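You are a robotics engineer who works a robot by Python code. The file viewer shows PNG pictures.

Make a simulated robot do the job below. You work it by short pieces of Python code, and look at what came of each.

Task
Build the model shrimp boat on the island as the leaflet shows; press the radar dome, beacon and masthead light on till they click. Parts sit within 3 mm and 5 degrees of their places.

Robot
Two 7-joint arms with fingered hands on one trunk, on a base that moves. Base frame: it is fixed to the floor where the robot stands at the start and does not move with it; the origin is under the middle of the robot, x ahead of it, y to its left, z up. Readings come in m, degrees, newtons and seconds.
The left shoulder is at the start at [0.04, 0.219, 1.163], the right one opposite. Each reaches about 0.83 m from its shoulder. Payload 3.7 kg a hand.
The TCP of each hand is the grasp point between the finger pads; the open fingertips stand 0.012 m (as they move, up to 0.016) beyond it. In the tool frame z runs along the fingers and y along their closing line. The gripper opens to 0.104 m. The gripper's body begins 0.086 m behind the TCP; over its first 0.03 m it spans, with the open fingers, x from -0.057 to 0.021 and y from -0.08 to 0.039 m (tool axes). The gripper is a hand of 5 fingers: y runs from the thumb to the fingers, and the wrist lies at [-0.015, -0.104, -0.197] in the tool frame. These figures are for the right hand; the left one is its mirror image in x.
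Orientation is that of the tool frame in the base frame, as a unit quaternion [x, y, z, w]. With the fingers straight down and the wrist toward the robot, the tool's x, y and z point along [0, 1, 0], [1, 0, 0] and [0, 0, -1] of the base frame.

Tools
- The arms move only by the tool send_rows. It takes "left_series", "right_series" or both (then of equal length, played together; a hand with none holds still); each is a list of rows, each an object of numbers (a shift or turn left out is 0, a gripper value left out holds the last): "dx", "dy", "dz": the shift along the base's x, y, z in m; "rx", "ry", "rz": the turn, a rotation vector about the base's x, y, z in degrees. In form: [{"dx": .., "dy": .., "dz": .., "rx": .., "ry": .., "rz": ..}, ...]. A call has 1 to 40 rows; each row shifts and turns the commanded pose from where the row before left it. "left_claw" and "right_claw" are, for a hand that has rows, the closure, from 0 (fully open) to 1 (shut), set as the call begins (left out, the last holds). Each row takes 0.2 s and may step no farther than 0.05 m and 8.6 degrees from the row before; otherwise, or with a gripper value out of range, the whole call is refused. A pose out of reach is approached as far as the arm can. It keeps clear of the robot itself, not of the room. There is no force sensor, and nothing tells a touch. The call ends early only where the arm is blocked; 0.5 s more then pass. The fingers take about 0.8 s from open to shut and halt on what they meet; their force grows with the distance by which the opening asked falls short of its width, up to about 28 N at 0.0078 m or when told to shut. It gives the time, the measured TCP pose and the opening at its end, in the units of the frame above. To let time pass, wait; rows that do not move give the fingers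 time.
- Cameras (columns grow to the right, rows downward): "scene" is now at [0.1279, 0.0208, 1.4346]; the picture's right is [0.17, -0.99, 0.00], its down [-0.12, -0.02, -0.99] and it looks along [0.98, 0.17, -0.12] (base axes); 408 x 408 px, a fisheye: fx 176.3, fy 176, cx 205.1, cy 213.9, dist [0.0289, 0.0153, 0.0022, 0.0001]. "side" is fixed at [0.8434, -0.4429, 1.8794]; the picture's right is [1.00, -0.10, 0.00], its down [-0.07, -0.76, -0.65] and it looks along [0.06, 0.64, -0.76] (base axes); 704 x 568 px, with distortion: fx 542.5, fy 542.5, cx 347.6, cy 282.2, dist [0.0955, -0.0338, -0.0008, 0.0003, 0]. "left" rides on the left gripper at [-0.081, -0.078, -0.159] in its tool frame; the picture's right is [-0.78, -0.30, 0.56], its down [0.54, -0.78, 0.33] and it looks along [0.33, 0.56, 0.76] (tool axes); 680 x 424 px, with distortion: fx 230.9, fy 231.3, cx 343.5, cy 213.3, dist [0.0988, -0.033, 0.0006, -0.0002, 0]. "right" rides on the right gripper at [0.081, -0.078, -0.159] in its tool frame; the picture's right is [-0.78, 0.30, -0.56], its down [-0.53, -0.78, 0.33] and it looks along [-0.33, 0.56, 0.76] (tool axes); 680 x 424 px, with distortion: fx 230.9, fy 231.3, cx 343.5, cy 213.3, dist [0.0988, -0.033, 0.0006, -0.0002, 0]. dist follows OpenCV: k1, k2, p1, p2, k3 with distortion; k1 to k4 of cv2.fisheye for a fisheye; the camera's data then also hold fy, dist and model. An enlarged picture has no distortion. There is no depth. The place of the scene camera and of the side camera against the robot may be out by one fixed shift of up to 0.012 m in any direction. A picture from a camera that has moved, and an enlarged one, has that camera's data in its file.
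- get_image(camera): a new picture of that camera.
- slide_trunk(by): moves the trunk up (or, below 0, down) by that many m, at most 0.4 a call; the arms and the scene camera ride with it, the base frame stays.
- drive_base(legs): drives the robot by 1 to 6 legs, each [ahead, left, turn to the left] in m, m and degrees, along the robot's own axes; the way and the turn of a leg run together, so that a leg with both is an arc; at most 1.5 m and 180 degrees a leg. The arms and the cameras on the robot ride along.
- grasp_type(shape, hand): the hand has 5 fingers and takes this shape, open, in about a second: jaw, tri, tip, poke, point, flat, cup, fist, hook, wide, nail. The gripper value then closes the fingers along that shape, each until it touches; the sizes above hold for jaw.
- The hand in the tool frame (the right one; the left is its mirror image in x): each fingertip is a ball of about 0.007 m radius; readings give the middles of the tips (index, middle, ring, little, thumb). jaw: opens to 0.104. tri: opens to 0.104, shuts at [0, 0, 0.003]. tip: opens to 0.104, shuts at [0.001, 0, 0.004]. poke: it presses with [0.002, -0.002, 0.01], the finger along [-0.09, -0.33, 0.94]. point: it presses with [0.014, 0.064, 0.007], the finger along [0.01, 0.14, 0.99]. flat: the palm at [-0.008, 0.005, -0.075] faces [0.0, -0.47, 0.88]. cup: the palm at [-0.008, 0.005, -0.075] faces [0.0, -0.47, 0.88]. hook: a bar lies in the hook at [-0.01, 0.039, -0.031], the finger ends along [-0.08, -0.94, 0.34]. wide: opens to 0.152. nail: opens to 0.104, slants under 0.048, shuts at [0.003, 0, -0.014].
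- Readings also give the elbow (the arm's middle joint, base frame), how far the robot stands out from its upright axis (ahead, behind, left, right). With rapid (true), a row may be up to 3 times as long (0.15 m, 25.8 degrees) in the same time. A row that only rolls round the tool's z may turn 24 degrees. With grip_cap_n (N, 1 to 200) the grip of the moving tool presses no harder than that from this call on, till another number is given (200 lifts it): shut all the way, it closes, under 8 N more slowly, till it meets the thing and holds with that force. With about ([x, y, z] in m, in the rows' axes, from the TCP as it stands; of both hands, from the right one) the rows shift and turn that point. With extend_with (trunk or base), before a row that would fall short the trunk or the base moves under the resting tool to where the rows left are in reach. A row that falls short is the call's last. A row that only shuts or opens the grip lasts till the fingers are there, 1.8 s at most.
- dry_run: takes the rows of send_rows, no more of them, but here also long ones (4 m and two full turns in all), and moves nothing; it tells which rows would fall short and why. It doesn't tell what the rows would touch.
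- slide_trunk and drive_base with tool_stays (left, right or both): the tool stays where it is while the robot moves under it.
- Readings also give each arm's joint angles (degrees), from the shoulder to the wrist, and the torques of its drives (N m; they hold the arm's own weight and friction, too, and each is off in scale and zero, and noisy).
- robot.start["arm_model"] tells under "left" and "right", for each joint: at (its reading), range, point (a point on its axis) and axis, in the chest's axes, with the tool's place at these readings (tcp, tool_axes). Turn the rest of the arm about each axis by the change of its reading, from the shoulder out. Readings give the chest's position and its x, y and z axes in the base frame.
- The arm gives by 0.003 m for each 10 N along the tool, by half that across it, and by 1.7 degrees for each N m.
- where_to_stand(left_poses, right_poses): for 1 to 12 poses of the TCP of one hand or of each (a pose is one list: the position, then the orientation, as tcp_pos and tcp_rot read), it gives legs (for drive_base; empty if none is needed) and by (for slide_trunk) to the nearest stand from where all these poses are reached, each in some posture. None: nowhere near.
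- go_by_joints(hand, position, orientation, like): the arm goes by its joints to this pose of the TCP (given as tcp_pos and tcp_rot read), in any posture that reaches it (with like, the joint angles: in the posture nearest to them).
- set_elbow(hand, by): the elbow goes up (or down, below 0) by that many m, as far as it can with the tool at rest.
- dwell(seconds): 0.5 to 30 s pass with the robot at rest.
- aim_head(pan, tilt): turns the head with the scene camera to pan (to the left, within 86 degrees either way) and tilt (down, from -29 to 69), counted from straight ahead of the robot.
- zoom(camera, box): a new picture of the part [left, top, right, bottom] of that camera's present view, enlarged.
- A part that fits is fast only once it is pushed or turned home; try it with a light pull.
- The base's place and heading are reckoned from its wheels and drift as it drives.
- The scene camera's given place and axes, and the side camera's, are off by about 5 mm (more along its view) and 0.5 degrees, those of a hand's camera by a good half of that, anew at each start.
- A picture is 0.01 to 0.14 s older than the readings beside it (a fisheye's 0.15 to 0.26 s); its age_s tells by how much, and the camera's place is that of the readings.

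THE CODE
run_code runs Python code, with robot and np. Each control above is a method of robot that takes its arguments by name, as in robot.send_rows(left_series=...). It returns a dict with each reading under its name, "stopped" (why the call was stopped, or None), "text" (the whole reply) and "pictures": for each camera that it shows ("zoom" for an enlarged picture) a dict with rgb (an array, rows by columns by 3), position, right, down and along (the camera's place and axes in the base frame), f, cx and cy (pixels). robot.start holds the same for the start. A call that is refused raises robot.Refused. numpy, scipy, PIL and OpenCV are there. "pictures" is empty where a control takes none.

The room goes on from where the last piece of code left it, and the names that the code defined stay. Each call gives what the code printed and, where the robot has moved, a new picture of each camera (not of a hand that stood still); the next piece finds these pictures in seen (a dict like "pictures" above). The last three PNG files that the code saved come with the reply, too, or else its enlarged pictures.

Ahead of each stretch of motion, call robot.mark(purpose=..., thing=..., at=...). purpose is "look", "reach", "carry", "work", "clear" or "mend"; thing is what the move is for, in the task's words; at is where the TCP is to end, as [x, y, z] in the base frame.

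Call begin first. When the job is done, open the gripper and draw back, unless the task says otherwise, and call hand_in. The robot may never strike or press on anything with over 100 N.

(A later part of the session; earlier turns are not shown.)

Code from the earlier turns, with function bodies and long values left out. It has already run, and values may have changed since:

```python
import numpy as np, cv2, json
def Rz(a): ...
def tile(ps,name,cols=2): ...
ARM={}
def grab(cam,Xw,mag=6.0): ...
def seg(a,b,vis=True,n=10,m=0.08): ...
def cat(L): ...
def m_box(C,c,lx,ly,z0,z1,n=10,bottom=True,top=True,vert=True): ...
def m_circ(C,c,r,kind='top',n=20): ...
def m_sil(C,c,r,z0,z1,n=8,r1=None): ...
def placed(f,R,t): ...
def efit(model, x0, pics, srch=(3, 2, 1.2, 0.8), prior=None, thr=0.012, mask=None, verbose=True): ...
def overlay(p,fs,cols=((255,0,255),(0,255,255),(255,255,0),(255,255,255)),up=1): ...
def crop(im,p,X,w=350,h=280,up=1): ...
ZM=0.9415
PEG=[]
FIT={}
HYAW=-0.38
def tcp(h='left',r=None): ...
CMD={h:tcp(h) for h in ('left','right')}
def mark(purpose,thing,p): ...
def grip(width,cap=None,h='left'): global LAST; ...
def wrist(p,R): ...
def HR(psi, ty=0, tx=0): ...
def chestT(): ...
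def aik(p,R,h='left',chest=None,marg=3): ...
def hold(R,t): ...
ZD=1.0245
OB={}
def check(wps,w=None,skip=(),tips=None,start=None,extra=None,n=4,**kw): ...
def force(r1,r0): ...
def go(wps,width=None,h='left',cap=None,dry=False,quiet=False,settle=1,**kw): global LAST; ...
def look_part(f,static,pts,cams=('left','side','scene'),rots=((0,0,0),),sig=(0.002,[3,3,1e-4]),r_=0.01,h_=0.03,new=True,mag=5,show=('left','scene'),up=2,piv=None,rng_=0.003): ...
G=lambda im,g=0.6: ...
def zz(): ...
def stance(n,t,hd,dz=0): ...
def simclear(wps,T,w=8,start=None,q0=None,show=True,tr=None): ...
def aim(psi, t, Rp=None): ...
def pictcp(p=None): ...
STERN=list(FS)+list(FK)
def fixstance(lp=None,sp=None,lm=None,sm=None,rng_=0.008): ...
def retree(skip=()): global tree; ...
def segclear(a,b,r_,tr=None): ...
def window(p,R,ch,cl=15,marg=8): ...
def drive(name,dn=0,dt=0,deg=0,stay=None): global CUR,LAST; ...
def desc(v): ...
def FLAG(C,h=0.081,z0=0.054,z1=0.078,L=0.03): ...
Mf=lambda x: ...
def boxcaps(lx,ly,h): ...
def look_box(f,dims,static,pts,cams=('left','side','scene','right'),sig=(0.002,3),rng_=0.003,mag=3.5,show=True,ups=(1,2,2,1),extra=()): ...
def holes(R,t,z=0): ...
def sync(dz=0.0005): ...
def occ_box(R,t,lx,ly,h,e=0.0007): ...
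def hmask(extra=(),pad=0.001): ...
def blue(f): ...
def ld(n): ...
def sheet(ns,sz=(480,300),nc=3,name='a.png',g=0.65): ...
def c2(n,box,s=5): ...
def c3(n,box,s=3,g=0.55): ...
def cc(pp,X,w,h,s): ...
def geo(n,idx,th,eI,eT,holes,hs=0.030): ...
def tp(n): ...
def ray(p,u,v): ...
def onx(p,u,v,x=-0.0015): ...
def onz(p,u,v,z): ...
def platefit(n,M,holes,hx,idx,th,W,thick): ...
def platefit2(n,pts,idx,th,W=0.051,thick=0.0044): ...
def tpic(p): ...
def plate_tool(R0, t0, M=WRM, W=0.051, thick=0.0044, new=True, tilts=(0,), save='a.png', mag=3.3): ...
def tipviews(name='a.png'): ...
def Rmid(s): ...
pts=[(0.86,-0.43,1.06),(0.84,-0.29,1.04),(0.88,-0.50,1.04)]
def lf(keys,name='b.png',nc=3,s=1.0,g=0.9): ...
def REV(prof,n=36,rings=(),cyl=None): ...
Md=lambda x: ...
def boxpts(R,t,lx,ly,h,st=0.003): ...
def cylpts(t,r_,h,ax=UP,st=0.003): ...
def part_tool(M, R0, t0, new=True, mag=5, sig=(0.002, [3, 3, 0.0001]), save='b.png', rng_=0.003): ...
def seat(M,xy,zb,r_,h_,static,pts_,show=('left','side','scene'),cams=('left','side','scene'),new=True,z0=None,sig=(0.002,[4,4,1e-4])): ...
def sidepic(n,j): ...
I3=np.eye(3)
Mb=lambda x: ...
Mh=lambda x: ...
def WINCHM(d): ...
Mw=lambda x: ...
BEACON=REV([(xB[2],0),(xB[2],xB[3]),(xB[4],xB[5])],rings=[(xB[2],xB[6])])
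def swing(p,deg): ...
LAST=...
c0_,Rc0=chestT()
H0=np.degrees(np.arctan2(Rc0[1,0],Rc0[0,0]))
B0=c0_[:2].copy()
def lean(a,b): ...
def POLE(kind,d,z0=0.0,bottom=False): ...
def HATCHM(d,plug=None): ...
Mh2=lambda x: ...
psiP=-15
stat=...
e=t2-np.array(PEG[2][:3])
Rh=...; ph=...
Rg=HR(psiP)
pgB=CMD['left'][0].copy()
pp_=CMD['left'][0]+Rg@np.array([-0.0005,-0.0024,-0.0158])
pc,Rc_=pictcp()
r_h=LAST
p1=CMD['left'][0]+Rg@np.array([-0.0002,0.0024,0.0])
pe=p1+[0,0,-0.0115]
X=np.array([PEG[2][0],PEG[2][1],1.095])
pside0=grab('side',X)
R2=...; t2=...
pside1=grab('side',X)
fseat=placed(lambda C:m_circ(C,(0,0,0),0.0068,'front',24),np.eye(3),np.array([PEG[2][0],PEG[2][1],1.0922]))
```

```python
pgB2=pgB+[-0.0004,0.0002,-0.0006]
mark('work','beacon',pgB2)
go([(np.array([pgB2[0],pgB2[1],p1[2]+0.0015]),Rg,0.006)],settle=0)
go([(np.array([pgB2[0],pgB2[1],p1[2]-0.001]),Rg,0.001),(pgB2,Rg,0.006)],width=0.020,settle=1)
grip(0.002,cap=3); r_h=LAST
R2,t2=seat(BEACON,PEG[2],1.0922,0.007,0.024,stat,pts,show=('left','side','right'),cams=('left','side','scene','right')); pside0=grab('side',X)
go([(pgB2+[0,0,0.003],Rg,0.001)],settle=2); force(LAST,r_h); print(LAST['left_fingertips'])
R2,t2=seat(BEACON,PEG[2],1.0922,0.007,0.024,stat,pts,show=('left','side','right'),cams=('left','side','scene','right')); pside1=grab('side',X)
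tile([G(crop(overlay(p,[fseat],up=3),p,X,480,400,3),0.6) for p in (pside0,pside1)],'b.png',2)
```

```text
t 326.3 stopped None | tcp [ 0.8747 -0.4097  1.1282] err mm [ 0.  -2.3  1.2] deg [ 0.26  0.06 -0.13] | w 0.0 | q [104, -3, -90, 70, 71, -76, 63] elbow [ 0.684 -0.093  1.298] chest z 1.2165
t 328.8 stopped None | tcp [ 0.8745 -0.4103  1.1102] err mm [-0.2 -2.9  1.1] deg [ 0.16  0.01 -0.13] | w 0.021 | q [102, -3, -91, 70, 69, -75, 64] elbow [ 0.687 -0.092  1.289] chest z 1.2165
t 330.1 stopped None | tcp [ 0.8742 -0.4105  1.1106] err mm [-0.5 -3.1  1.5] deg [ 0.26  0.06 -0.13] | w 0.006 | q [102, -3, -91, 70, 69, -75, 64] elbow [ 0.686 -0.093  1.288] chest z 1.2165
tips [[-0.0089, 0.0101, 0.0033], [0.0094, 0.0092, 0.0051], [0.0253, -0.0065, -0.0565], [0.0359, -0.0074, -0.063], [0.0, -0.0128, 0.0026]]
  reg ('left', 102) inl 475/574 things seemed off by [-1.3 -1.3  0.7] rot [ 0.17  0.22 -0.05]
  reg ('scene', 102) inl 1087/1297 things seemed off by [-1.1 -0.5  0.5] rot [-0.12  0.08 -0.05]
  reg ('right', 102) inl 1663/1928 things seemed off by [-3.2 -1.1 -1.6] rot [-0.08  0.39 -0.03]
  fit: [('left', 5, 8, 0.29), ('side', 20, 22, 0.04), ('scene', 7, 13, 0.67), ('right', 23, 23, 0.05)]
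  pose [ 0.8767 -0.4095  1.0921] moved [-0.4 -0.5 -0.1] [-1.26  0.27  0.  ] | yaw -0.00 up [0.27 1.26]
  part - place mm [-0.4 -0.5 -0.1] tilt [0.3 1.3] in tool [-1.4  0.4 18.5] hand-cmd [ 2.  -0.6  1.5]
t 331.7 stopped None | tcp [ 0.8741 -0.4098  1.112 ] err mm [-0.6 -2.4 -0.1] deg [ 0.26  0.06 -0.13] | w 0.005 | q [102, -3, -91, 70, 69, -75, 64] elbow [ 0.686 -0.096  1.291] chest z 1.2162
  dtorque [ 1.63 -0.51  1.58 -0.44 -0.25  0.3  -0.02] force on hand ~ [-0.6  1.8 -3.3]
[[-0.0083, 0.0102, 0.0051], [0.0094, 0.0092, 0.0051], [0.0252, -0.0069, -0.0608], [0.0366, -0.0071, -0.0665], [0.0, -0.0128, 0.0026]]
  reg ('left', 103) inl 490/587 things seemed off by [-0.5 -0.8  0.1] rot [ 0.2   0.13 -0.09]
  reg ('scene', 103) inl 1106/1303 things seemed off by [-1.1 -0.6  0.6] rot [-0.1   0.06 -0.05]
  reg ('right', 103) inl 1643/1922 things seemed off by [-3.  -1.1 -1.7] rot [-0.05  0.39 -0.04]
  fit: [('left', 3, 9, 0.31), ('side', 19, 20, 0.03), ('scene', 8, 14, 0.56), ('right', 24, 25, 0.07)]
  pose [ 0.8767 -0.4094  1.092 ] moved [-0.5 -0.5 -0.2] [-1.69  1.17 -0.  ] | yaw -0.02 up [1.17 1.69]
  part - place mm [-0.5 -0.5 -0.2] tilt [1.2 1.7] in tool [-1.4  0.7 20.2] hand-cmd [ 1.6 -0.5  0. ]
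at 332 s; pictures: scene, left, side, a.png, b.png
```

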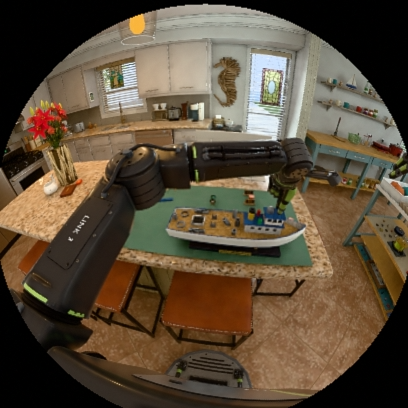

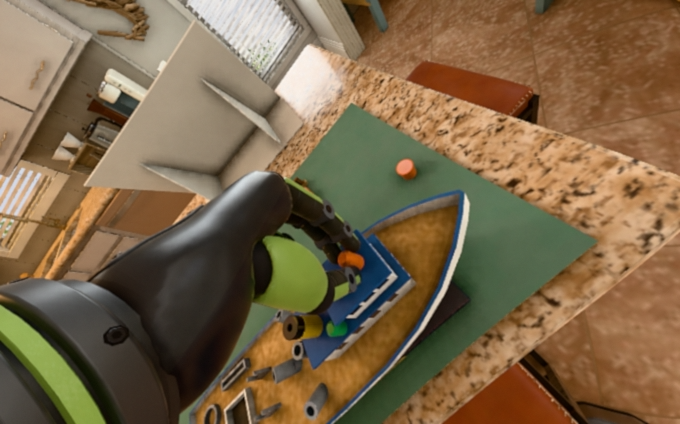

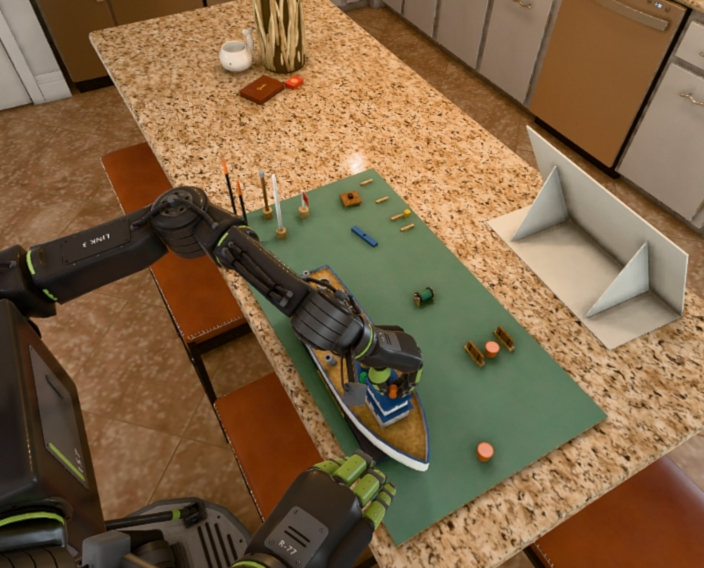

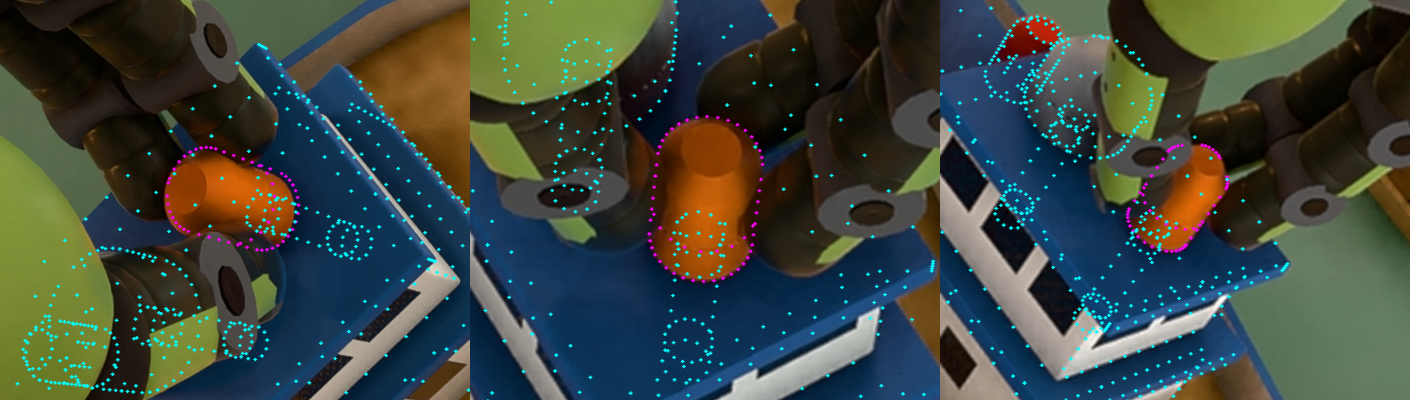

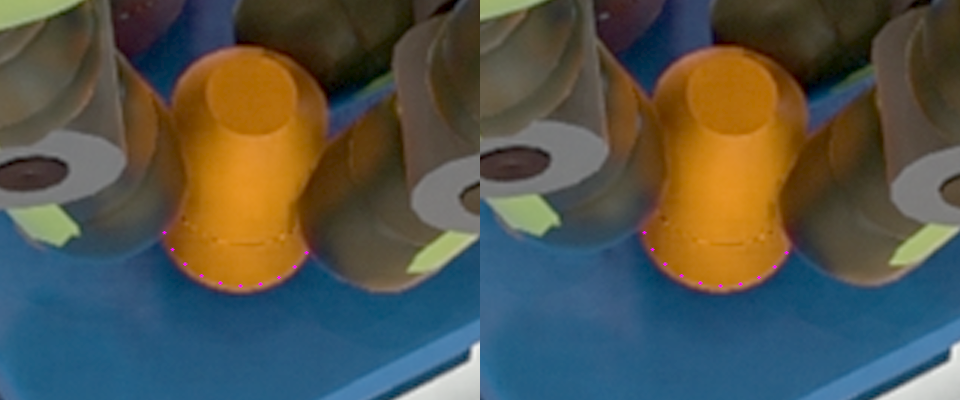

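```python
mark('clear','beacon',CMD['left'][0]); grip(0.022)
fbeacon=placed(BEACON,I3,np.array([PEG[2][0]-0.0003,PEG[2][1]-0.0003,1.092]))
OB['beacon']=cylpts([PEG[2][0],PEG[2][1],1.092],0.0068,0.0232); 
tasks=dict(hatch=((1.119,0.1745,ZM+0.022),(-8,82)),coam=((0.879,-0.158,1.05),(0,90,-90)),winch=((1.106,-0.18,ZM+0.018),(-89,91)),brk=((0.879,-0.208,1.043),(-90,90)),
 ct=((1.0856,0.0445,ZM+0.012),(13,-77,103)),ml=((1.2154,0.06,ZM+0.015),(-30,0,30,60)))
retree(('beacon','hatch','winch','door1','door2','basA','basB','ct','ml'))
print('%-14s'%'t hd',*['%-16s'%k for k in tasks])
for t_s in (-0.22,-0.18,-0.14,-0.10,-0.05):
    for hd in (-55,-50,-45,-40,-35,-30):
        ch=stance(B0[0],t_s,hd); row=[]
        for k,(p,pss) in tasks.items():
            row.append('%-16s'%(' '.join('%d@%d'%(n,s) for s in pss for n in [len(window(np.array(p),HR(s),ch))*3] if n) or '.')[:16])
        print('%-14s'%('%.2f %d'%(t_s,hd)),*row)
retree(); print(ARM['left']['lim']*57.3)
```

```text
t 333.0 stopped None | tcp [ 0.8734 -0.4099  1.1129] err mm [-1.3 -2.5  0.8] deg [ 0.16  0.01 -0.13] | w 0.021 | q [102, -3, -90, 70, 69, -75, 64] elbow [ 0.685 -0.093  1.291] chest z 1.2162
tips [[-0.0087, 0.0185, 0.0038], [0.0086, 0.0179, 0.0037], [0.0246, -0.0065, -0.0559], [0.0375, -0.0076, -0.0615], [0.0002, -0.0201, 0.0025]]
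t hd           hatch            coam             winch            brk              ct               ml              
-0.22 -55      72@82            .                66@-89 51@91     .                48@103           .               
-0.22 -50      78@82            .                63@-89 81@91     12@-90           60@103           .               
-0.22 -45      .                18@0 12@-90      .                21@-90           75@103           .               
-0.22 -40      .                24@0 21@-90      .                30@-90           81@103           .               
-0.22 -35      .                36@0 36@-90      .                42@-90           6@13             .               
-0.22 -30      .                45@0 9@90 45@-90 .                51@-90 9@90      12@13            .               
-0.18 -55      60@82            .                66@-89 66@91     9@-90            39@103           84@30           
-0.18 -50      69@82            9@-90            63@-89           21@-90           48@103           .               
-0.18 -45      78@82            24@0 21@-90      .                24@-90           60@103           .               
-0.18 -40      6@-8 84@82       33@0 27@-90      .                36@-90           81@103           .               
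-0.18 -35      12@-8            42@0 42@-90      .                48@-90           6@13             .               
-0.18 -30      15@-8            51@0 12@90 51@-9 .                57@-90 12@90     12@13            .               
-0.14 -55      12@82            .                66@-89           .                33@103           78@0 78@30      
-0.14 -50      21@82            9@0 6@-90        63@-89           9@-90            42@103           84@0 84@30      
-0.14 -45      30@82            18@0 12@-90      .                18@-90           54@103           .               
-0.14 -40      42@82            30@0 21@-90      .                27@-90           84@103           .               
-0.14 -35      6@-8             36@0 33@-90      .                36@-90 3@90      9@13             .               
-0.14 -30      9@-8             45@0 12@90 42@-9 .                45@-90 15@90     9@13             .               
-0.10 -55      9@82             9@0              66@-89           3@-90            33@103           27@0 75@30      
-0.10 -50      18@82            18@0 6@-90       .                15@-90           3@-77 39@103     36@0 81@30      
-0.10 -45      21@82            27@0 15@-90      .                24@-90           3@-77 54@103     .               
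-0.10 -40      27@82            33@0 27@-90      .                30@-90           3@13             .               
-0.10 -35      9@-8 84@82       42@0 3@90 36@-90 .                39@-90 12@90     9@13             .               
-0.10 -30      9@-8             48@0 15@90 42@-9 .                45@-90 15@90     12@13            .               
-0.05 -55      15@82            21@0 3@-90       63@-89           15@-90           33@103           21@0 39@30      
-0.05 -50      21@82            30@0 15@-90      .                24@-90           12@-77 39@103    24@0 84@30      
-0.05 -45      27@82            36@0 24@-90      .                30@-90           3@13 15@-77 63@1 27@0            
-0.05 -40      12@-8 21@82      42@0 33@-90      .                39@-90 9@90      6@13 12@-77      .               
-0.05 -35      18@-8            48@0 12@90 39@-9 .                42@-90 9@90      12@13            .               
-0.05 -30      21@-8            57@0 12@90 48@-9 .                51@-90           15@13            .               
[[ -66.0049  170.0125]
 [ -23.0017  147.0108]
 [-147.0108  147.0108]
 [   2.0001  144.0106]
 [-164.0121  164.0121]
 [-115.0085  115.0085]
 [-172.0127  172.0127]]
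at 333 s; pictures: scene, left, side
```

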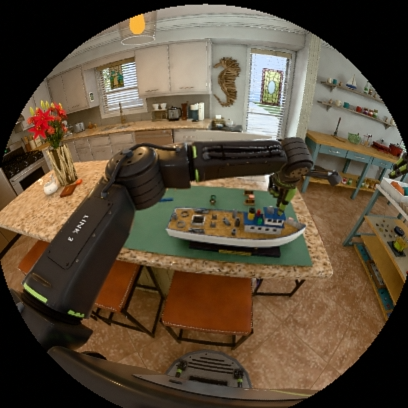

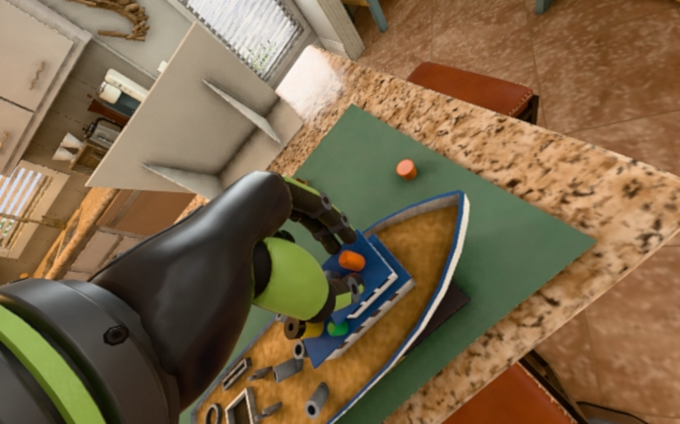

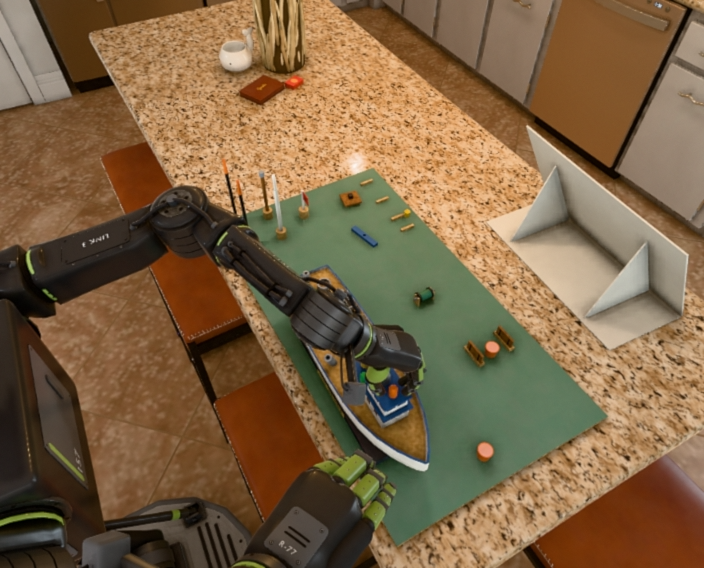

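```python
def showik(p,R,ch,step=4):
    d,o=aik(p,R,chest=ch); W=wrist(p,R); print('  d %.3f'%d)
    o=[x for x in o if x[1][5]<0 and x[1][2]<60]
    for x in o[::step]: print('    sw %4d marg %3d clear %4d'%(x[0],x[3],1000*segclear(W,x[2],0.048)),x[1].round().astype(int).tolist(),x[2].round(2))
ch=stance(B0[0],-0.20,-49)
for nm,p,ps_ in (('coam',(0.879,-0.158,1.05),0),('coam',(0.879,-0.158,1.05),-90),('brk',(0.879,-0.208,1.043),-90),('slotS',(0.832,-0.16,1.048),0),('ringS',(0.8525,-0.104,1.043),-120)):
    print(nm,ps_); showik(np.array(p),HR(ps_),ch)
```

```text
coam 0
  d 0.262
    sw -111 marg   5 clear   37 [157, 108, -142, 137, 50, -105, 74] [0.75 0.13 1.14]
    sw  -99 marg   6 clear   50 [123, 101, -115, 137, 55, -96, 81] [0.74 0.14 1.19]
    sw  -87 marg   6 clear   89 [66, 101, -64, 137, 58, -86, 87] [0.74 0.15 1.25]
    sw  -75 marg   6 clear  134 [34, 108, -38, 137, 61, -76, 93] [0.73 0.14 1.31]
    sw  -63 marg   6 clear  169 [18, 117, -29, 137, 62, -66, 99] [0.73 0.12 1.36]
    sw  -51 marg   6 clear  169 [9, 127, -26, 137, 63, -56, 105] [0.72 0.09 1.41]
    sw  -39 marg   6 clear  169 [2, 137, -26, 137, 62, -46, 112] [0.7  0.05 1.45]
    sw -119 marg   3 clear   42 [-11, 65, 31, 137, 45, -111, 68] [0.74 0.11 1.1 ]
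    sw -108 marg   6 clear   37 [-29, 74, 42, 137, 51, -103, 76] [0.75 0.13 1.15]
    sw  129 marg   6 clear  103 [57, -16, 56, 137, -50, -105, -45] [ 0.65 -0.33  1.06]
coam -90
  d 0.376
    sw -129 marg   5 clear   40 [164, 119, -134, 112, 94, -95, -33] [0.73 0.12 1.08]
    sw -117 marg  21 clear   31 [148, 113, -126, 112, 100, -84, -34] [0.72 0.15 1.13]
    sw -105 marg  32 clear   40 [124, 108, -111, 112, 107, -74, -37] [0.72 0.16 1.17]
    sw  -93 marg  32 clear   63 [92, 107, -88, 112, 114, -65, -41] [0.71 0.17 1.22]
    sw  -81 marg  32 clear   91 [62, 109, -66, 112, 123, -56, -46] [0.71 0.17 1.27]
    sw  -69 marg  29 clear  118 [39, 114, -52, 112, 135, -48, -55] [0.71 0.16 1.32]
    sw  -57 marg  14 clear  141 [23, 120, -46, 112, 149, -41, -66] [0.71 0.13 1.37]
    sw  -21 marg   5 clear  149 [-7, 141, -44, 112, -155, -40, -114] [0.72 0.02 1.46]
    sw -141 marg  10 clear   57 [-3, 54, 43, 112, 88, -105, -33] [0.73 0.08 1.05]
    sw -129 marg  20 clear   40 [-16, 61, 46, 112, 94, -95, -33] [0.73 0.12 1.08]
    sw -117 marg  30 clear   31 [-32, 67, 54, 112, 100, -84, -34] [0.72 0.15 1.13]
brk -90
  d 0.375
    sw -114 marg   3 clear   29 [161, 109, -144, 112, 97, -79, -28] [0.75 0.12 1.13]
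    sw -102 marg  21 clear   36 [135, 102, -126, 112, 103, -69, -30] [0.75 0.14 1.18]
    sw  -90 marg  32 clear   64 [83, 99, -82, 112, 111, -59, -34] [0.75 0.14 1.23]
    sw  -78 marg  32 clear  100 [40, 104, -46, 112, 121, -50, -39] [0.74 0.14 1.28]
    sw  -66 marg  31 clear  135 [19, 111, -34, 112, 133, -41, -48] [0.74 0.12 1.33]
    sw  -54 marg  14 clear  142 [7, 119, -30, 112, 149, -35, -61] [0.74 0.1  1.37]
    sw  -21 marg   5 clear  142 [-14, 142, -34, 112, -151, -34, -111] [ 0.73 -0.01  1.46]
    sw -144 marg  10 clear   49 [8, 51, 31, 112, 81, -105, -29] [0.75 0.05 1.04]
    sw -132 marg  20 clear   50 [0, 59, 30, 112, 87, -94, -28] [0.75 0.08 1.07]
    sw -119 marg  30 clear   34 [-11, 67, 33, 112, 94, -84, -28] [0.75 0.11 1.11]
    sw -108 marg  32 clear   28 [-29, 75, 43, 112, 100, -74, -29] [0.75 0.13 1.16]
slotS 0
  d 0.216
ringS -120
  d 0.403
    sw -129 marg   4 clear   27 [161, 119, -129, 105, 106, -110, -62] [0.72 0.13 1.09]
    sw -117 marg  14 clear   20 [144, 114, -122, 105, 112, -101, -66] [0.71 0.15 1.13]
    sw -105 marg  23 clear   31 [122, 110, -109, 105, 118, -92, -70] [0.71 0.17 1.17]
    sw  -93 marg  31 clear   52 [94, 108, -90, 105, 125, -83, -75] [0.71 0.18 1.22]
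    sw  -81 marg  30 clear   77 [66, 110, -72, 105, 133, -76, -82] [0.71 0.17 1.27]
    sw  -69 marg  21 clear  101 [43, 114, -58, 105, 143, -69, -89] [0.71 0.16 1.31]
    sw  -57 marg  10 clear  121 [27, 119, -51, 105, 153, -64, -98] [0.71 0.14 1.36]
    sw   -9 marg   3 clear  143 [-16, 144, -50, 105, -158, -62, -142] [ 0.73 -0.02  1.46]
    sw -119 marg  11 clear   20 [-31, 65, 56, 105, 111, -103, -65] [0.72 0.15 1.12]
at 333 s; pictures: none, as the robot has not moved
```

```python
def options(p,R,ch,marg=8):
    d,o=aik(p,R,chest=ch); W=wrist(p,R); out=[]
    for x in o:
        q=x[1]
        if q[5]<0 and -125<x[0]<0 and x[3]>marg and ((q[1]<90 and q[2]<60) or (90<=q[1]<130 and -135<q[2]<-45)): out.append((x[0],x[3],1000*segclear(W,x[2],0.048),x[1],x[2]))
    return out
def scan2(tasks,ts,hds,w=13,dz=0):
    print('%-10s'%'t hd',*[('%-'+str(w)+'s')%k for k in tasks])
    for t_s in ts:
        for hd in hds:
            ch=stance(B0[0],t_s,hd,dz); row=[]
            for k,(p,pss) in tasks.items():
                row.append(('%-'+str(w)+'s')%(' '.join('%d@%s'%(n,s if np.isscalar(s) else '/'.join(map(str,s))) for s in pss for n in [len(window(np.array(p),HR(*np.atleast_1d(s)),ch))*3] if n) or '.')[:w])
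            print('%-10s'%('%.2f %d'%(t_s,hd)),*row)
tasks=dict(hatch=((1.119,0.1745,ZM+0.022),(-8,82)),coam=((0.879,-0.158,1.05),(0,-90)),winch=((1.106,-0.18,ZM+0.018),(-89,)),brk=((0.879,-0.208,1.043),(-90,)),
 door1=((1.112,-0.349,ZM+0.024),(0,)),door2=((1.186,-0.348,ZM+0.024),(0,(0,0,6))),slotS=((0.832,-0.16,1.048),(0,-180)),slotP=((0.925,-0.16,1.048),(0,-180)),basA=((1.004,-0.519,ZM+0.018),(-40,)),basB=((1.146,-0.359,ZM+0.018),(-20,)),ringS=((0.8525,-0.104,1.043),(-90,-60)))
retree(('beacon','hatch','winch','door1','door2','basA','basB','ct','ml'))
scan2(tasks,(-0.26,-0.23,-0.20),(-58,-54,-50,-46,-35,-28),w=12); retree()
```

```text
t hd       hatch        coam         winch        brk          door1        door2        slotS        slotP        basA         basB         ringS       
-0.26 -58  .            33@-90       66@-89       63@-90       51@0         72@0 66@0/0/ 45@-180      45@0         27@-40       60@-20       .           
-0.26 -54  .            63@-90       63@-89       66@-90       54@0         75@0 72@0/0/ 15@-180      60@0         27@-40       66@-20       .           
-0.26 -50  .            66@-90       63@-89       69@-90       63@0         78@0 75@0/0/ .            66@0         30@-40       72@-20       57@-90      
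-0.26 -46  .            66@-90       .            66@-90       66@0         84@0 78@0/0/ .            54@0         30@-40       75@-20       66@-90 45@-6
-0.26 -35  .            24@0 30@-90  .            36@-90       78@0         .            18@-180      30@0         27@-40       84@-20       57@-90 69@-6
-0.26 -28  .            39@0 42@-90  .            51@-90       84@0         .            36@0 24@-180 45@0         12@-40       .            27@-90 36@-6
-0.23 -58  75@82        54@-90       66@-89       63@-90       54@0         75@0 72@0/0/ 21@-180      57@0         27@-40       66@-20       .           
-0.23 -54  81@82        66@-90       66@-89       66@-90       57@0         78@0 75@0/0/ 9@-180       66@0         30@-40       72@-20       18@-90      
-0.23 -50  84@82        66@-90       63@-89       69@-90       66@0         84@0 78@0/0/ .            57@0         30@-40       75@-20       66@-90      
-0.23 -46  .            69@-90       .            48@-90       72@0         81@0/0/6     6@-180       39@0         30@-40       78@-20       66@-90 57@-6
-0.23 -35  .            33@0 33@-90  .            39@-90       81@0         .            21@-180      36@0 6@-180  21@-40       .            45@-90 60@-6
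-0.23 -28  .            45@0 48@-90  .            54@-90       .            .            39@0 30@-180 51@0         .            .            33@-90 30@-6
-0.20 -58  15@-8 66@82  63@-90       66@-89       66@-90       60@0         78@0 75@0/0/ 15@-180      66@0         30@-40       72@-20       .           
-0.20 -54  24@-8 66@82  66@-90       66@-89       75@-90       63@0         81@0 78@0/0/ 3@-180       60@0         30@-40       75@-20       51@-90      
-0.20 -50  27@-8 72@82  69@-90       63@-89       54@-90       72@0         81@0/0/6     6@-180       42@0         30@-40       78@-20       63@-90 48@-6
-0.20 -46  12@-8 78@82  30@0 54@-90  .            36@-90       78@0         .            15@-180      27@0 6@-180  30@-40       81@-20       66@-90 63@-6
-0.20 -35  3@-8         39@0 39@-90  .            45@-90       84@0         .            27@-180      45@0 9@-180  .            .            36@-90 42@-6
-0.20 -28  .            51@0 51@-90  .            57@-90       .            .            42@0 33@-180 57@0         .            .            39@-90 27@-6
at 333 s; pictures: none, as the robot has not moved
```

```python
p0,R0h=CMD['left']; pm=np.array([0.93,-0.27,1.16]); Rm=HR(-60)
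wps=[(p0+[0,0,0.03],R0h,0.012),(pm,Rm,0.04)]
T=np.array(LAST['left_fingertips']); check(wps,tips=T); simclear(wps,T)
for hd,t_s in ((-1.5,-0.263),(-15,-0.25),(-30,-0.235),(-40,-0.225),(-51,-0.215)):
    op=window(pm,Rm,stance(B0[0],t_s,hd)); print(hd,len(op)*3,[(int(x[0]),x[3].round().astype(int).tolist(),x[4].round(2).tolist()) for x in op if abs(x[0]+78)<2])
if go(wps,dry=True):
    mark('clear','beacon',pm); go(wps,width=0.032,settle=0)
    mark('reach','winch drum',pm); drive('F',dn=0.0,dt=0.048,deg=-49.5,stay='left')
    LAST=robot.aim_head(pan=58,tilt=40)
```

```text
clearances mm (pose/17,capsule): [('beacon', 3, 0, 1), ('peg3', 10, 0, 1), ('dome', 11, 0, 3), ('wr', 12, 0, 1)]
11 rows (hand,caps,forearm,table,joint): [(3, 1, 172, 256, 19), (4, 1, 179, 264, 19), (10, 1, 189, 275, 19), (17, 1, 195, 283, 21), (24, 11, 199, 287, 25), (31, 1, 206, 290, 30), (41, 1, 203, 293, 33), (54, 11, 191, 296, 36), (64, 1, 182, 299, 38), (72, 1, 178, 297, 38), (75, 1, 178, 296, 38)]
  end q [97, 16, -75, 61, 96, -72, -13] elbow [0.686 0.017 1.269] wrist [ 0.891 -0.173  1.358]
-1.5 81 [(-78, [109, 17, -99, 60, 118, -60, -18], [0.68, 0.02, 1.32])]
-15 78 [(-78, [114, 36, -105, 78, 113, -57, -7], [0.71, 0.05, 1.33])]
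-30 60 [(-78, [128, 56, -120, 92, 110, -56, 2], [0.74, 0.07, 1.34])]
-40 45 []
-51 21 []
11 every row is in reach
t 335.6 stopped None | tcp [ 0.9283 -0.2702  1.1601] err mm [-1.7 -0.2  0.1] deg [ 0.12  0.06 -0.39] | w 0.029 | q [98, 16, -76, 61, 97, -72, -14] elbow [0.689 0.013 1.27 ] chest z 1.2132
leg [ -0.022   0.045 -49.5  ] base [0.4054, 0.1148, -35.0] stopped None
t 343.0 stopped None | tcp [ 0.9281 -0.2575  1.1599] err mm [-1.9 12.5 -0.1] deg [0.22 0.19 0.84] | w 0.029 | q [97, 89, -72, 107, 91, -78, 10] elbow [0.782 0.077 1.234] chest z 1.2156
at 345 s; pictures: scene, right, left, side
```

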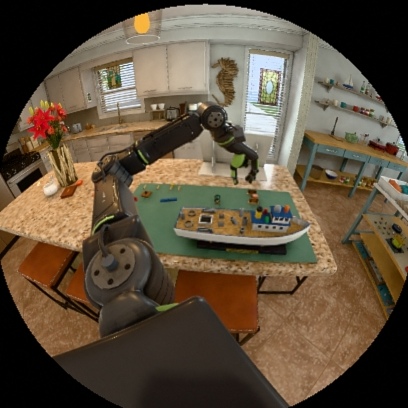

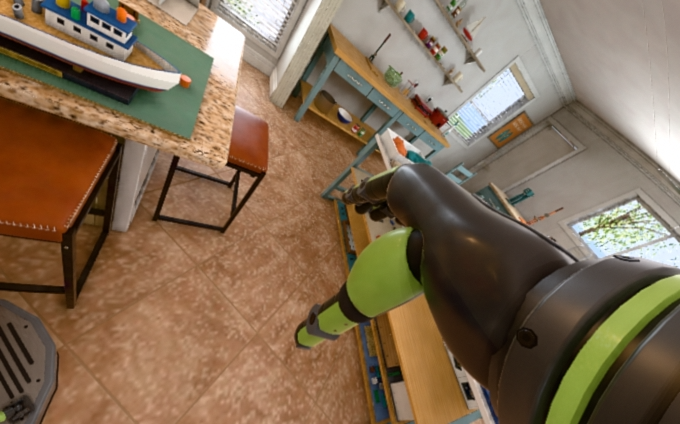

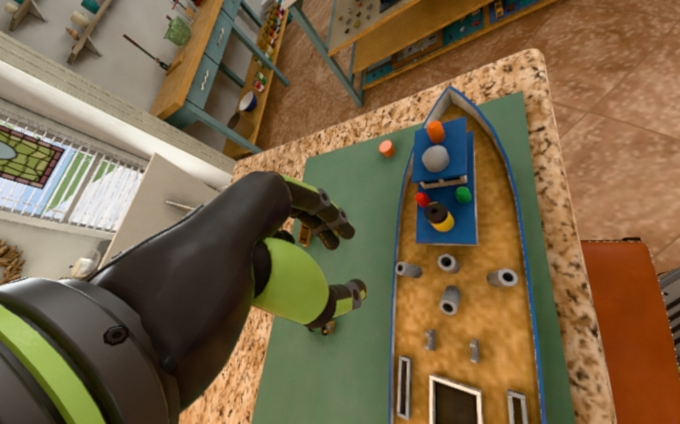

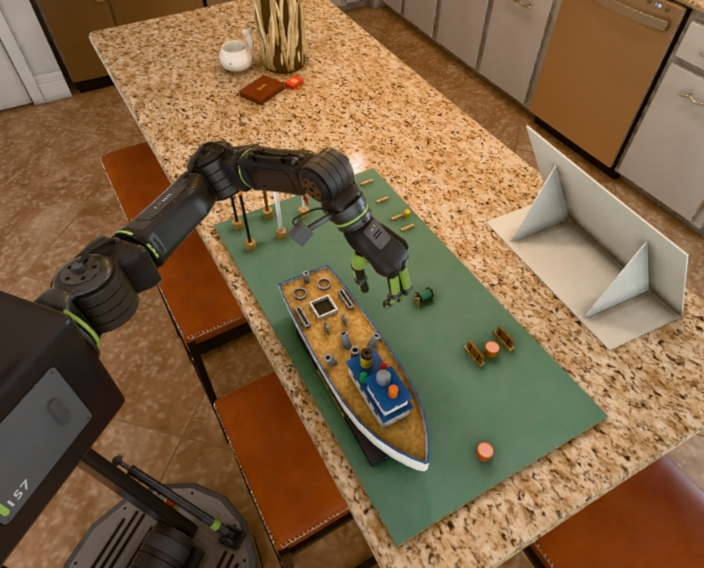

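```python
fixstance(lp=[(0.88,-0.28,1.04),(0.88,-0.38,1.08),(0.88,-0.17,1.03)],lm=STERN[:4]+stat,sp=[(0.88,-0.38,1.06),(0.88,-0.22,1.03)],sm=STERN[:4]+stat,rng_=0.016)
def resync():
    global c0_,Rc0,H0,B0
    t_,R_=pictcp(); tr,Rr=tcp(); CMD['left']=(t_+[0,0,0.0003],Rr)
    c0_,Rc0=chestT(); H0=np.degrees(np.arctan2(Rc0[1,0],Rc0[0,0])); B0=c0_[:2].copy(); print('base',c0_,H0,'hand',CMD['left'][0],'psi %.2f'%np.degrees(np.arctan2(Rr[1,1],Rr[0,1])),np.degrees(Rr[:2,2]).round(2))
resync(); print(len(STERN),list(FIT.keys()))
Xk=np.array([0.879,-0.208,1.036])
pk=[grab(c,Xk,mg) for c,mg in (('left',5),('side',6),('scene',6))]
tile([G(crop(overlay(p,[],up=u),p,Xk,700,440,u),0.7) for p,u in zip(pk,(1,3,6))],'b.png',2)
```

```text
reg ('left', 104) inl 1234/1377 things seemed off by [1.2 5.4 0.9] rot [-0.05  0.26  0.43]
  reg ('scene', 104) inl 999/1126 things seemed off by [0.2 7.5 0.3] rot [-0.16  0.08  0.64]
scale 0.9845 dz 11.0 tilt [0.01 0.03] left [0.34 0.05 0.08] [ 1.6 -0.7  4.3]
stance change [-0.4  2.7] -0.49
   ('left', 104) [ 0.2 -0.3  0.9] [-0.04  0.24 -0.03]
   ('scene', 104) [-0.7  1.3  0.3] [-0.16  0.07  0.13]
base [ 0.3374 -0.2152  1.2235] -50.30636731733472 hand [ 0.9294 -0.2645  1.16  ] psi -59.50 [-0.18  0.22]
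7 ['flagsock', 'ringS', 'ringP', 'coam', 'slotS', 'slotP']
at 345 s; pictures: a.png, b.png
```

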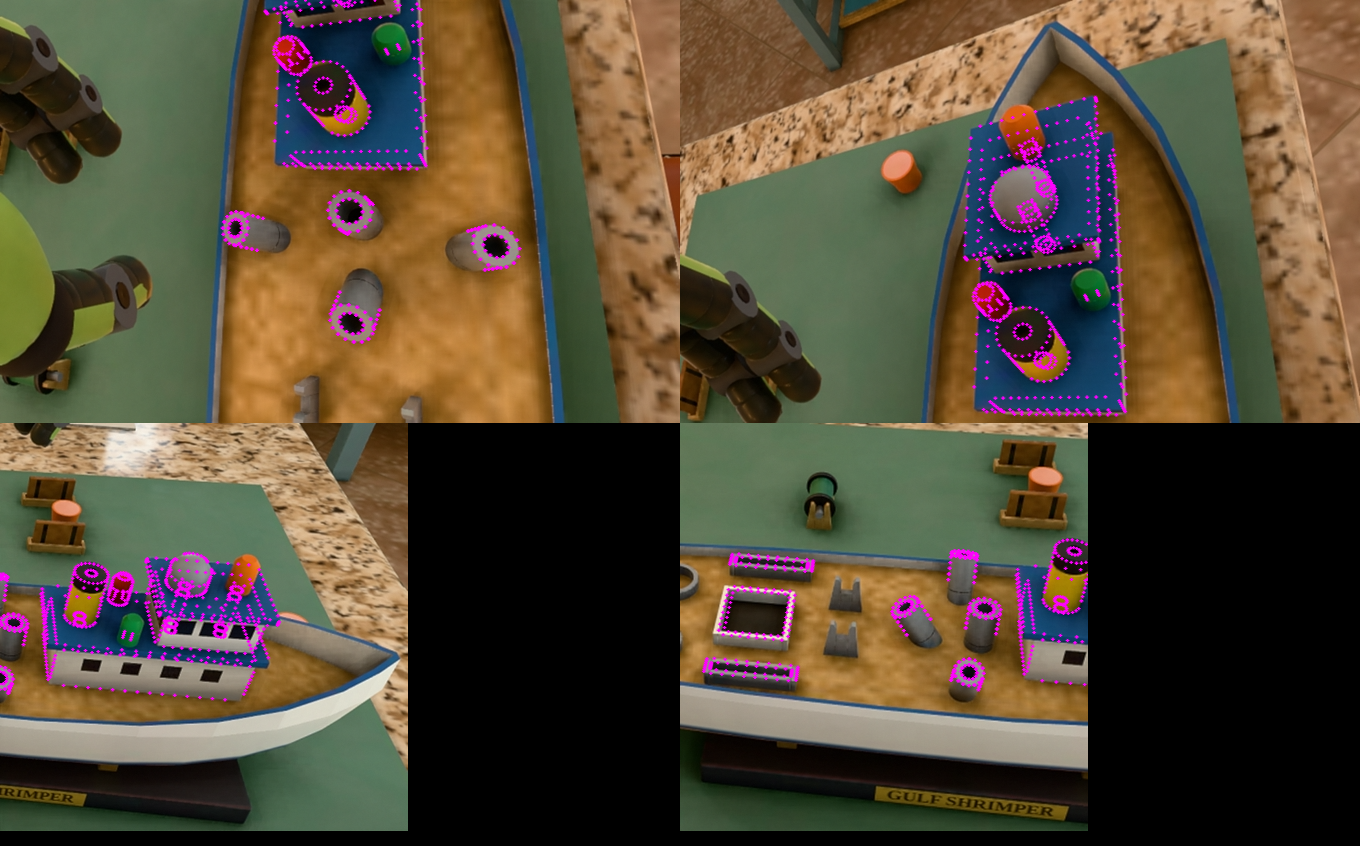

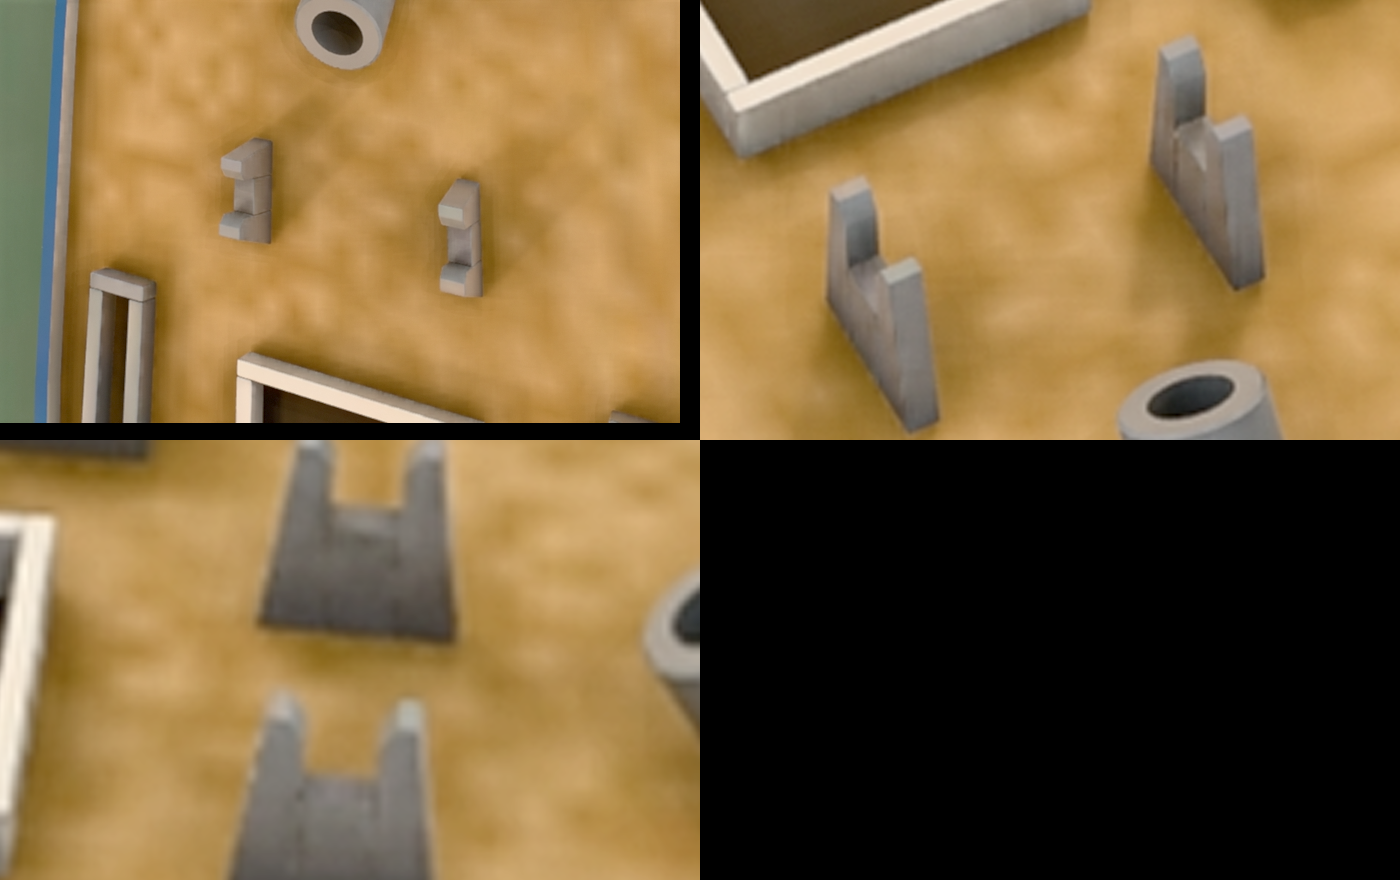

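```python
def PRISM(prof,th):
    # a profile in (y,z), drawn out along x by th; edges that can be seen
    prof=np.array(prof,float); from matplotlib.path import Path
    def g(C):
        L=[]
        for s in (1,-1):
            for a_,b_ in zip(prof,np.roll(prof,-1,0)): L.append(seg((s*th/2,*a_),(s*th/2,*b_),True,3))
        for a_ in prof: L.append(seg((-th/2,*a_),(th/2,*a_),True,2))
        P,T,v=cat(L); D=C-P; S=P[:,None]+np.linspace(0.0005,0.025,40)[None,:,None]*(D/np.linalg.norm(D,axis=1)[:,None])[:,None]
        ins=inpoly(prof,S[...,1:].reshape(-1,2)).reshape(S.shape[:2])&(np.abs(S[...,0])<th/2-1e-4)
        return P,T,v&~ins.any(1)
    return g
def PRISM(prof,th):
    prof=np.array(prof,float)
    def inpoly(Q):
        r=np.zeros(len(Q),bool)
        for a_,b_ in zip(prof,np.roll(prof,-1,0)):
            if abs(a_[1]-b_[1])<1e-9: continue
            r^=((a_[1]>Q[:,1])!=(b_[1]>Q[:,1]))&(Q[:,0]<(b_[0]-a_[0])*(Q[:,1]-a_[1])/(b_[1]-a_[1])+a_[0])
        return r
    def g(C):
        L=[]
        for s in (1,-1):
            for a_,b_ in zip(prof,np.roll(prof,-1,0)): L.append(seg((s*th/2,*a_),(s*th/2,*b_),True,3))
        for a_ in prof: L.append(seg((-th/2,*a_),(th/2,*a_),True,2))
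        P,T,v=cat(L); D=C-P; S=P[:,None]+np.linspace(0.0006,0.025,25)[None,:,None]*(D/np.linalg.norm(D,axis=1)[:,None])[:,None]
        ins=inpoly(S[...,1:].reshape(-1,2)).reshape(S.shape[:2])&(np.abs(S[...,0])<th/2-1e-4)
        return P,T,v&~ins.any(1)
    return g
RH=Rz(HYAW)
def Mk(x):
    n_,t_,gap,th,wb,wt,wf,wn,h,hf=x; pr=[(-wb,0),(wb,0),(wt,h),(wf,h),(wn,h-0.003),(wn,hf),(-wn,hf),(-wn,h-0.003),(-wf,h),(-wt,h)]; B=PRISM(pr,th)
    fs_=[placed(B,RH,np.array([n_,t_,ZD])+RH@[s*gap/2,0,0]) for s in (1,-1)]; return lambda C: cat([f(C) for f in fs_])
xK=efit(Mk,[0.879,-0.208,0.0387,0.0038,0.01,0.0072,0.0052,0.0037,0.0215,0.012],pk,srch=(1.5,1.0,0.7,0.5),prior=[0.002]*3+[0.001]*5+[0.002,0.002]); print(xK[:2],(1000*xK[2:]).round(1)); fK=Mk(xK)
def FRAME(ox,oy,ix,iy,h):
    def g(C):
        P,T,v=cat([m_box(C,(0,0),ox,oy,0,h,10)]+[seg((-ix/2,s*iy/2,h),(ix/2,s*iy/2,h),True,10 if ix>0.01 else 2) for s in (1,-1)]+[seg((s*ix/2,-iy/2,h),(s*ix/2,iy/2,h),True,10) for s in (1,-1)]); return P,T,v
    return g
Mf=lambda x: placed(FRAME(*x[2:]),RH,np.array([x[0],x[1],ZD]))
def RING(ro,ri,h): return lambda C: cat([m_circ(C,(0,0,0),ro,'bottom',24),m_circ(C,(0,0,h),ro,'top',24),m_circ(C,(0,0,h),ri,'hole',24),m_sil(C,(0,0),ro,0.001,h-0.001,max(2,int(h/0.005)) if False else 3)])
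Mr=lambda x: placed(RING(*x[2:]),I3,np.array([x[0],x[1],ZD]))
Xs=np.array([0.879,-0.14,1.03]); ps_=[grab('left',np.array([0.879,-0.16,1.03]),3),grab('side',Xs,6),grab('scene',Xs,6)]
NF={}; FF={}
for k,M_,x0 in (('coam',Mf,[0.8787,-0.1575,0.0424,0.0424,0.0363,0.0363,0.0086]),('slotS',Mf,[0.8323,-0.1605,0.0116,0.05,0.0056,0.0441,0.0085]),('slotP',Mf,[0.925,-0.161,0.0116,0.05,0.0056,0.0441,0.0085]),
    ('ringS',Mr,[0.8525,-0.1042,0.0141,0.0111,0.0065]),('ringP',Mr,[0.9057,-0.1047,0.0141,0.0111,0.0065]),('flagsock',Mr,[0.8792,-0.0788,0.0058,0.0029,0.0263])):
    x=efit(M_,x0,ps_,srch=(1.2,0.8,0.5,0.4),prior=[0.002]*len(x0)); NF[k]=x; FF[k]=M_(x); print(k,x[:2],(1000*x[2:]).round(1))
fl=[lambda C:cat([g(C) for g in list(FF.values())+[fK]])]
tile([G(crop(overlay(p,[fK],up=u),p,Xk,700,440,u),0.7) for p,u in zip(pk,(1,3,6))]+[G(overlay(ps_[0],fl),0.7),G(overlay(ps_[1],fl),0.7),G(crop(overlay(ps_[2],fl,up=3),ps_[2],Xs,700,560,3),0.7)],'b.png',2)
```

```text
fit: [('left', 122, 124, 0.08), ('side', 113, 119, 0.09), ('scene', 128, 141, 0.18)]
[ 0.8782 -0.208 ] [38.4  3.8  9.7  7.   4.9  3.4 23.3 13.4]
  fit: [('left', 69, 74, 0.05), ('side', 112, 114, 0.04), ('scene', 107, 110, 0.14)]
coam [ 0.8786 -0.1568] [42.3 42.2 36.3 36.3  8.6]
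  fit: [('left', 53, 53, 0.05), ('side', 96, 98, 0.06), ('scene', 95, 99, 0.1)]
slotS [ 0.8322 -0.1605] [11.6 49.9  5.5 44.1  8.6]
  fit: [('left', 93, 98, 0.08), ('side', 94, 96, 0.06), ('scene', 98, 99, 0.12)]
slotP [ 0.9249 -0.161 ] [11.6 50.   5.6 44.2  8.6]
  fit: [('side', 59, 65, 0.08), ('scene', 63, 64, 0.11)]
ringS [ 0.8523 -0.1044] [14.1 11.1  6.7]
  fit: [('side', 61, 65, 0.06), ('scene', 64, 65, 0.16)]
ringP [ 0.9055 -0.1048] [14.  11.1  6.8]
  fit: [('side', 64, 64, 0.07), ('scene', 63, 65, 0.13)]
flagsock [ 0.8791 -0.079 ] [ 6.4  2.9 26.6]
at 345 s; pictures: b.png
```

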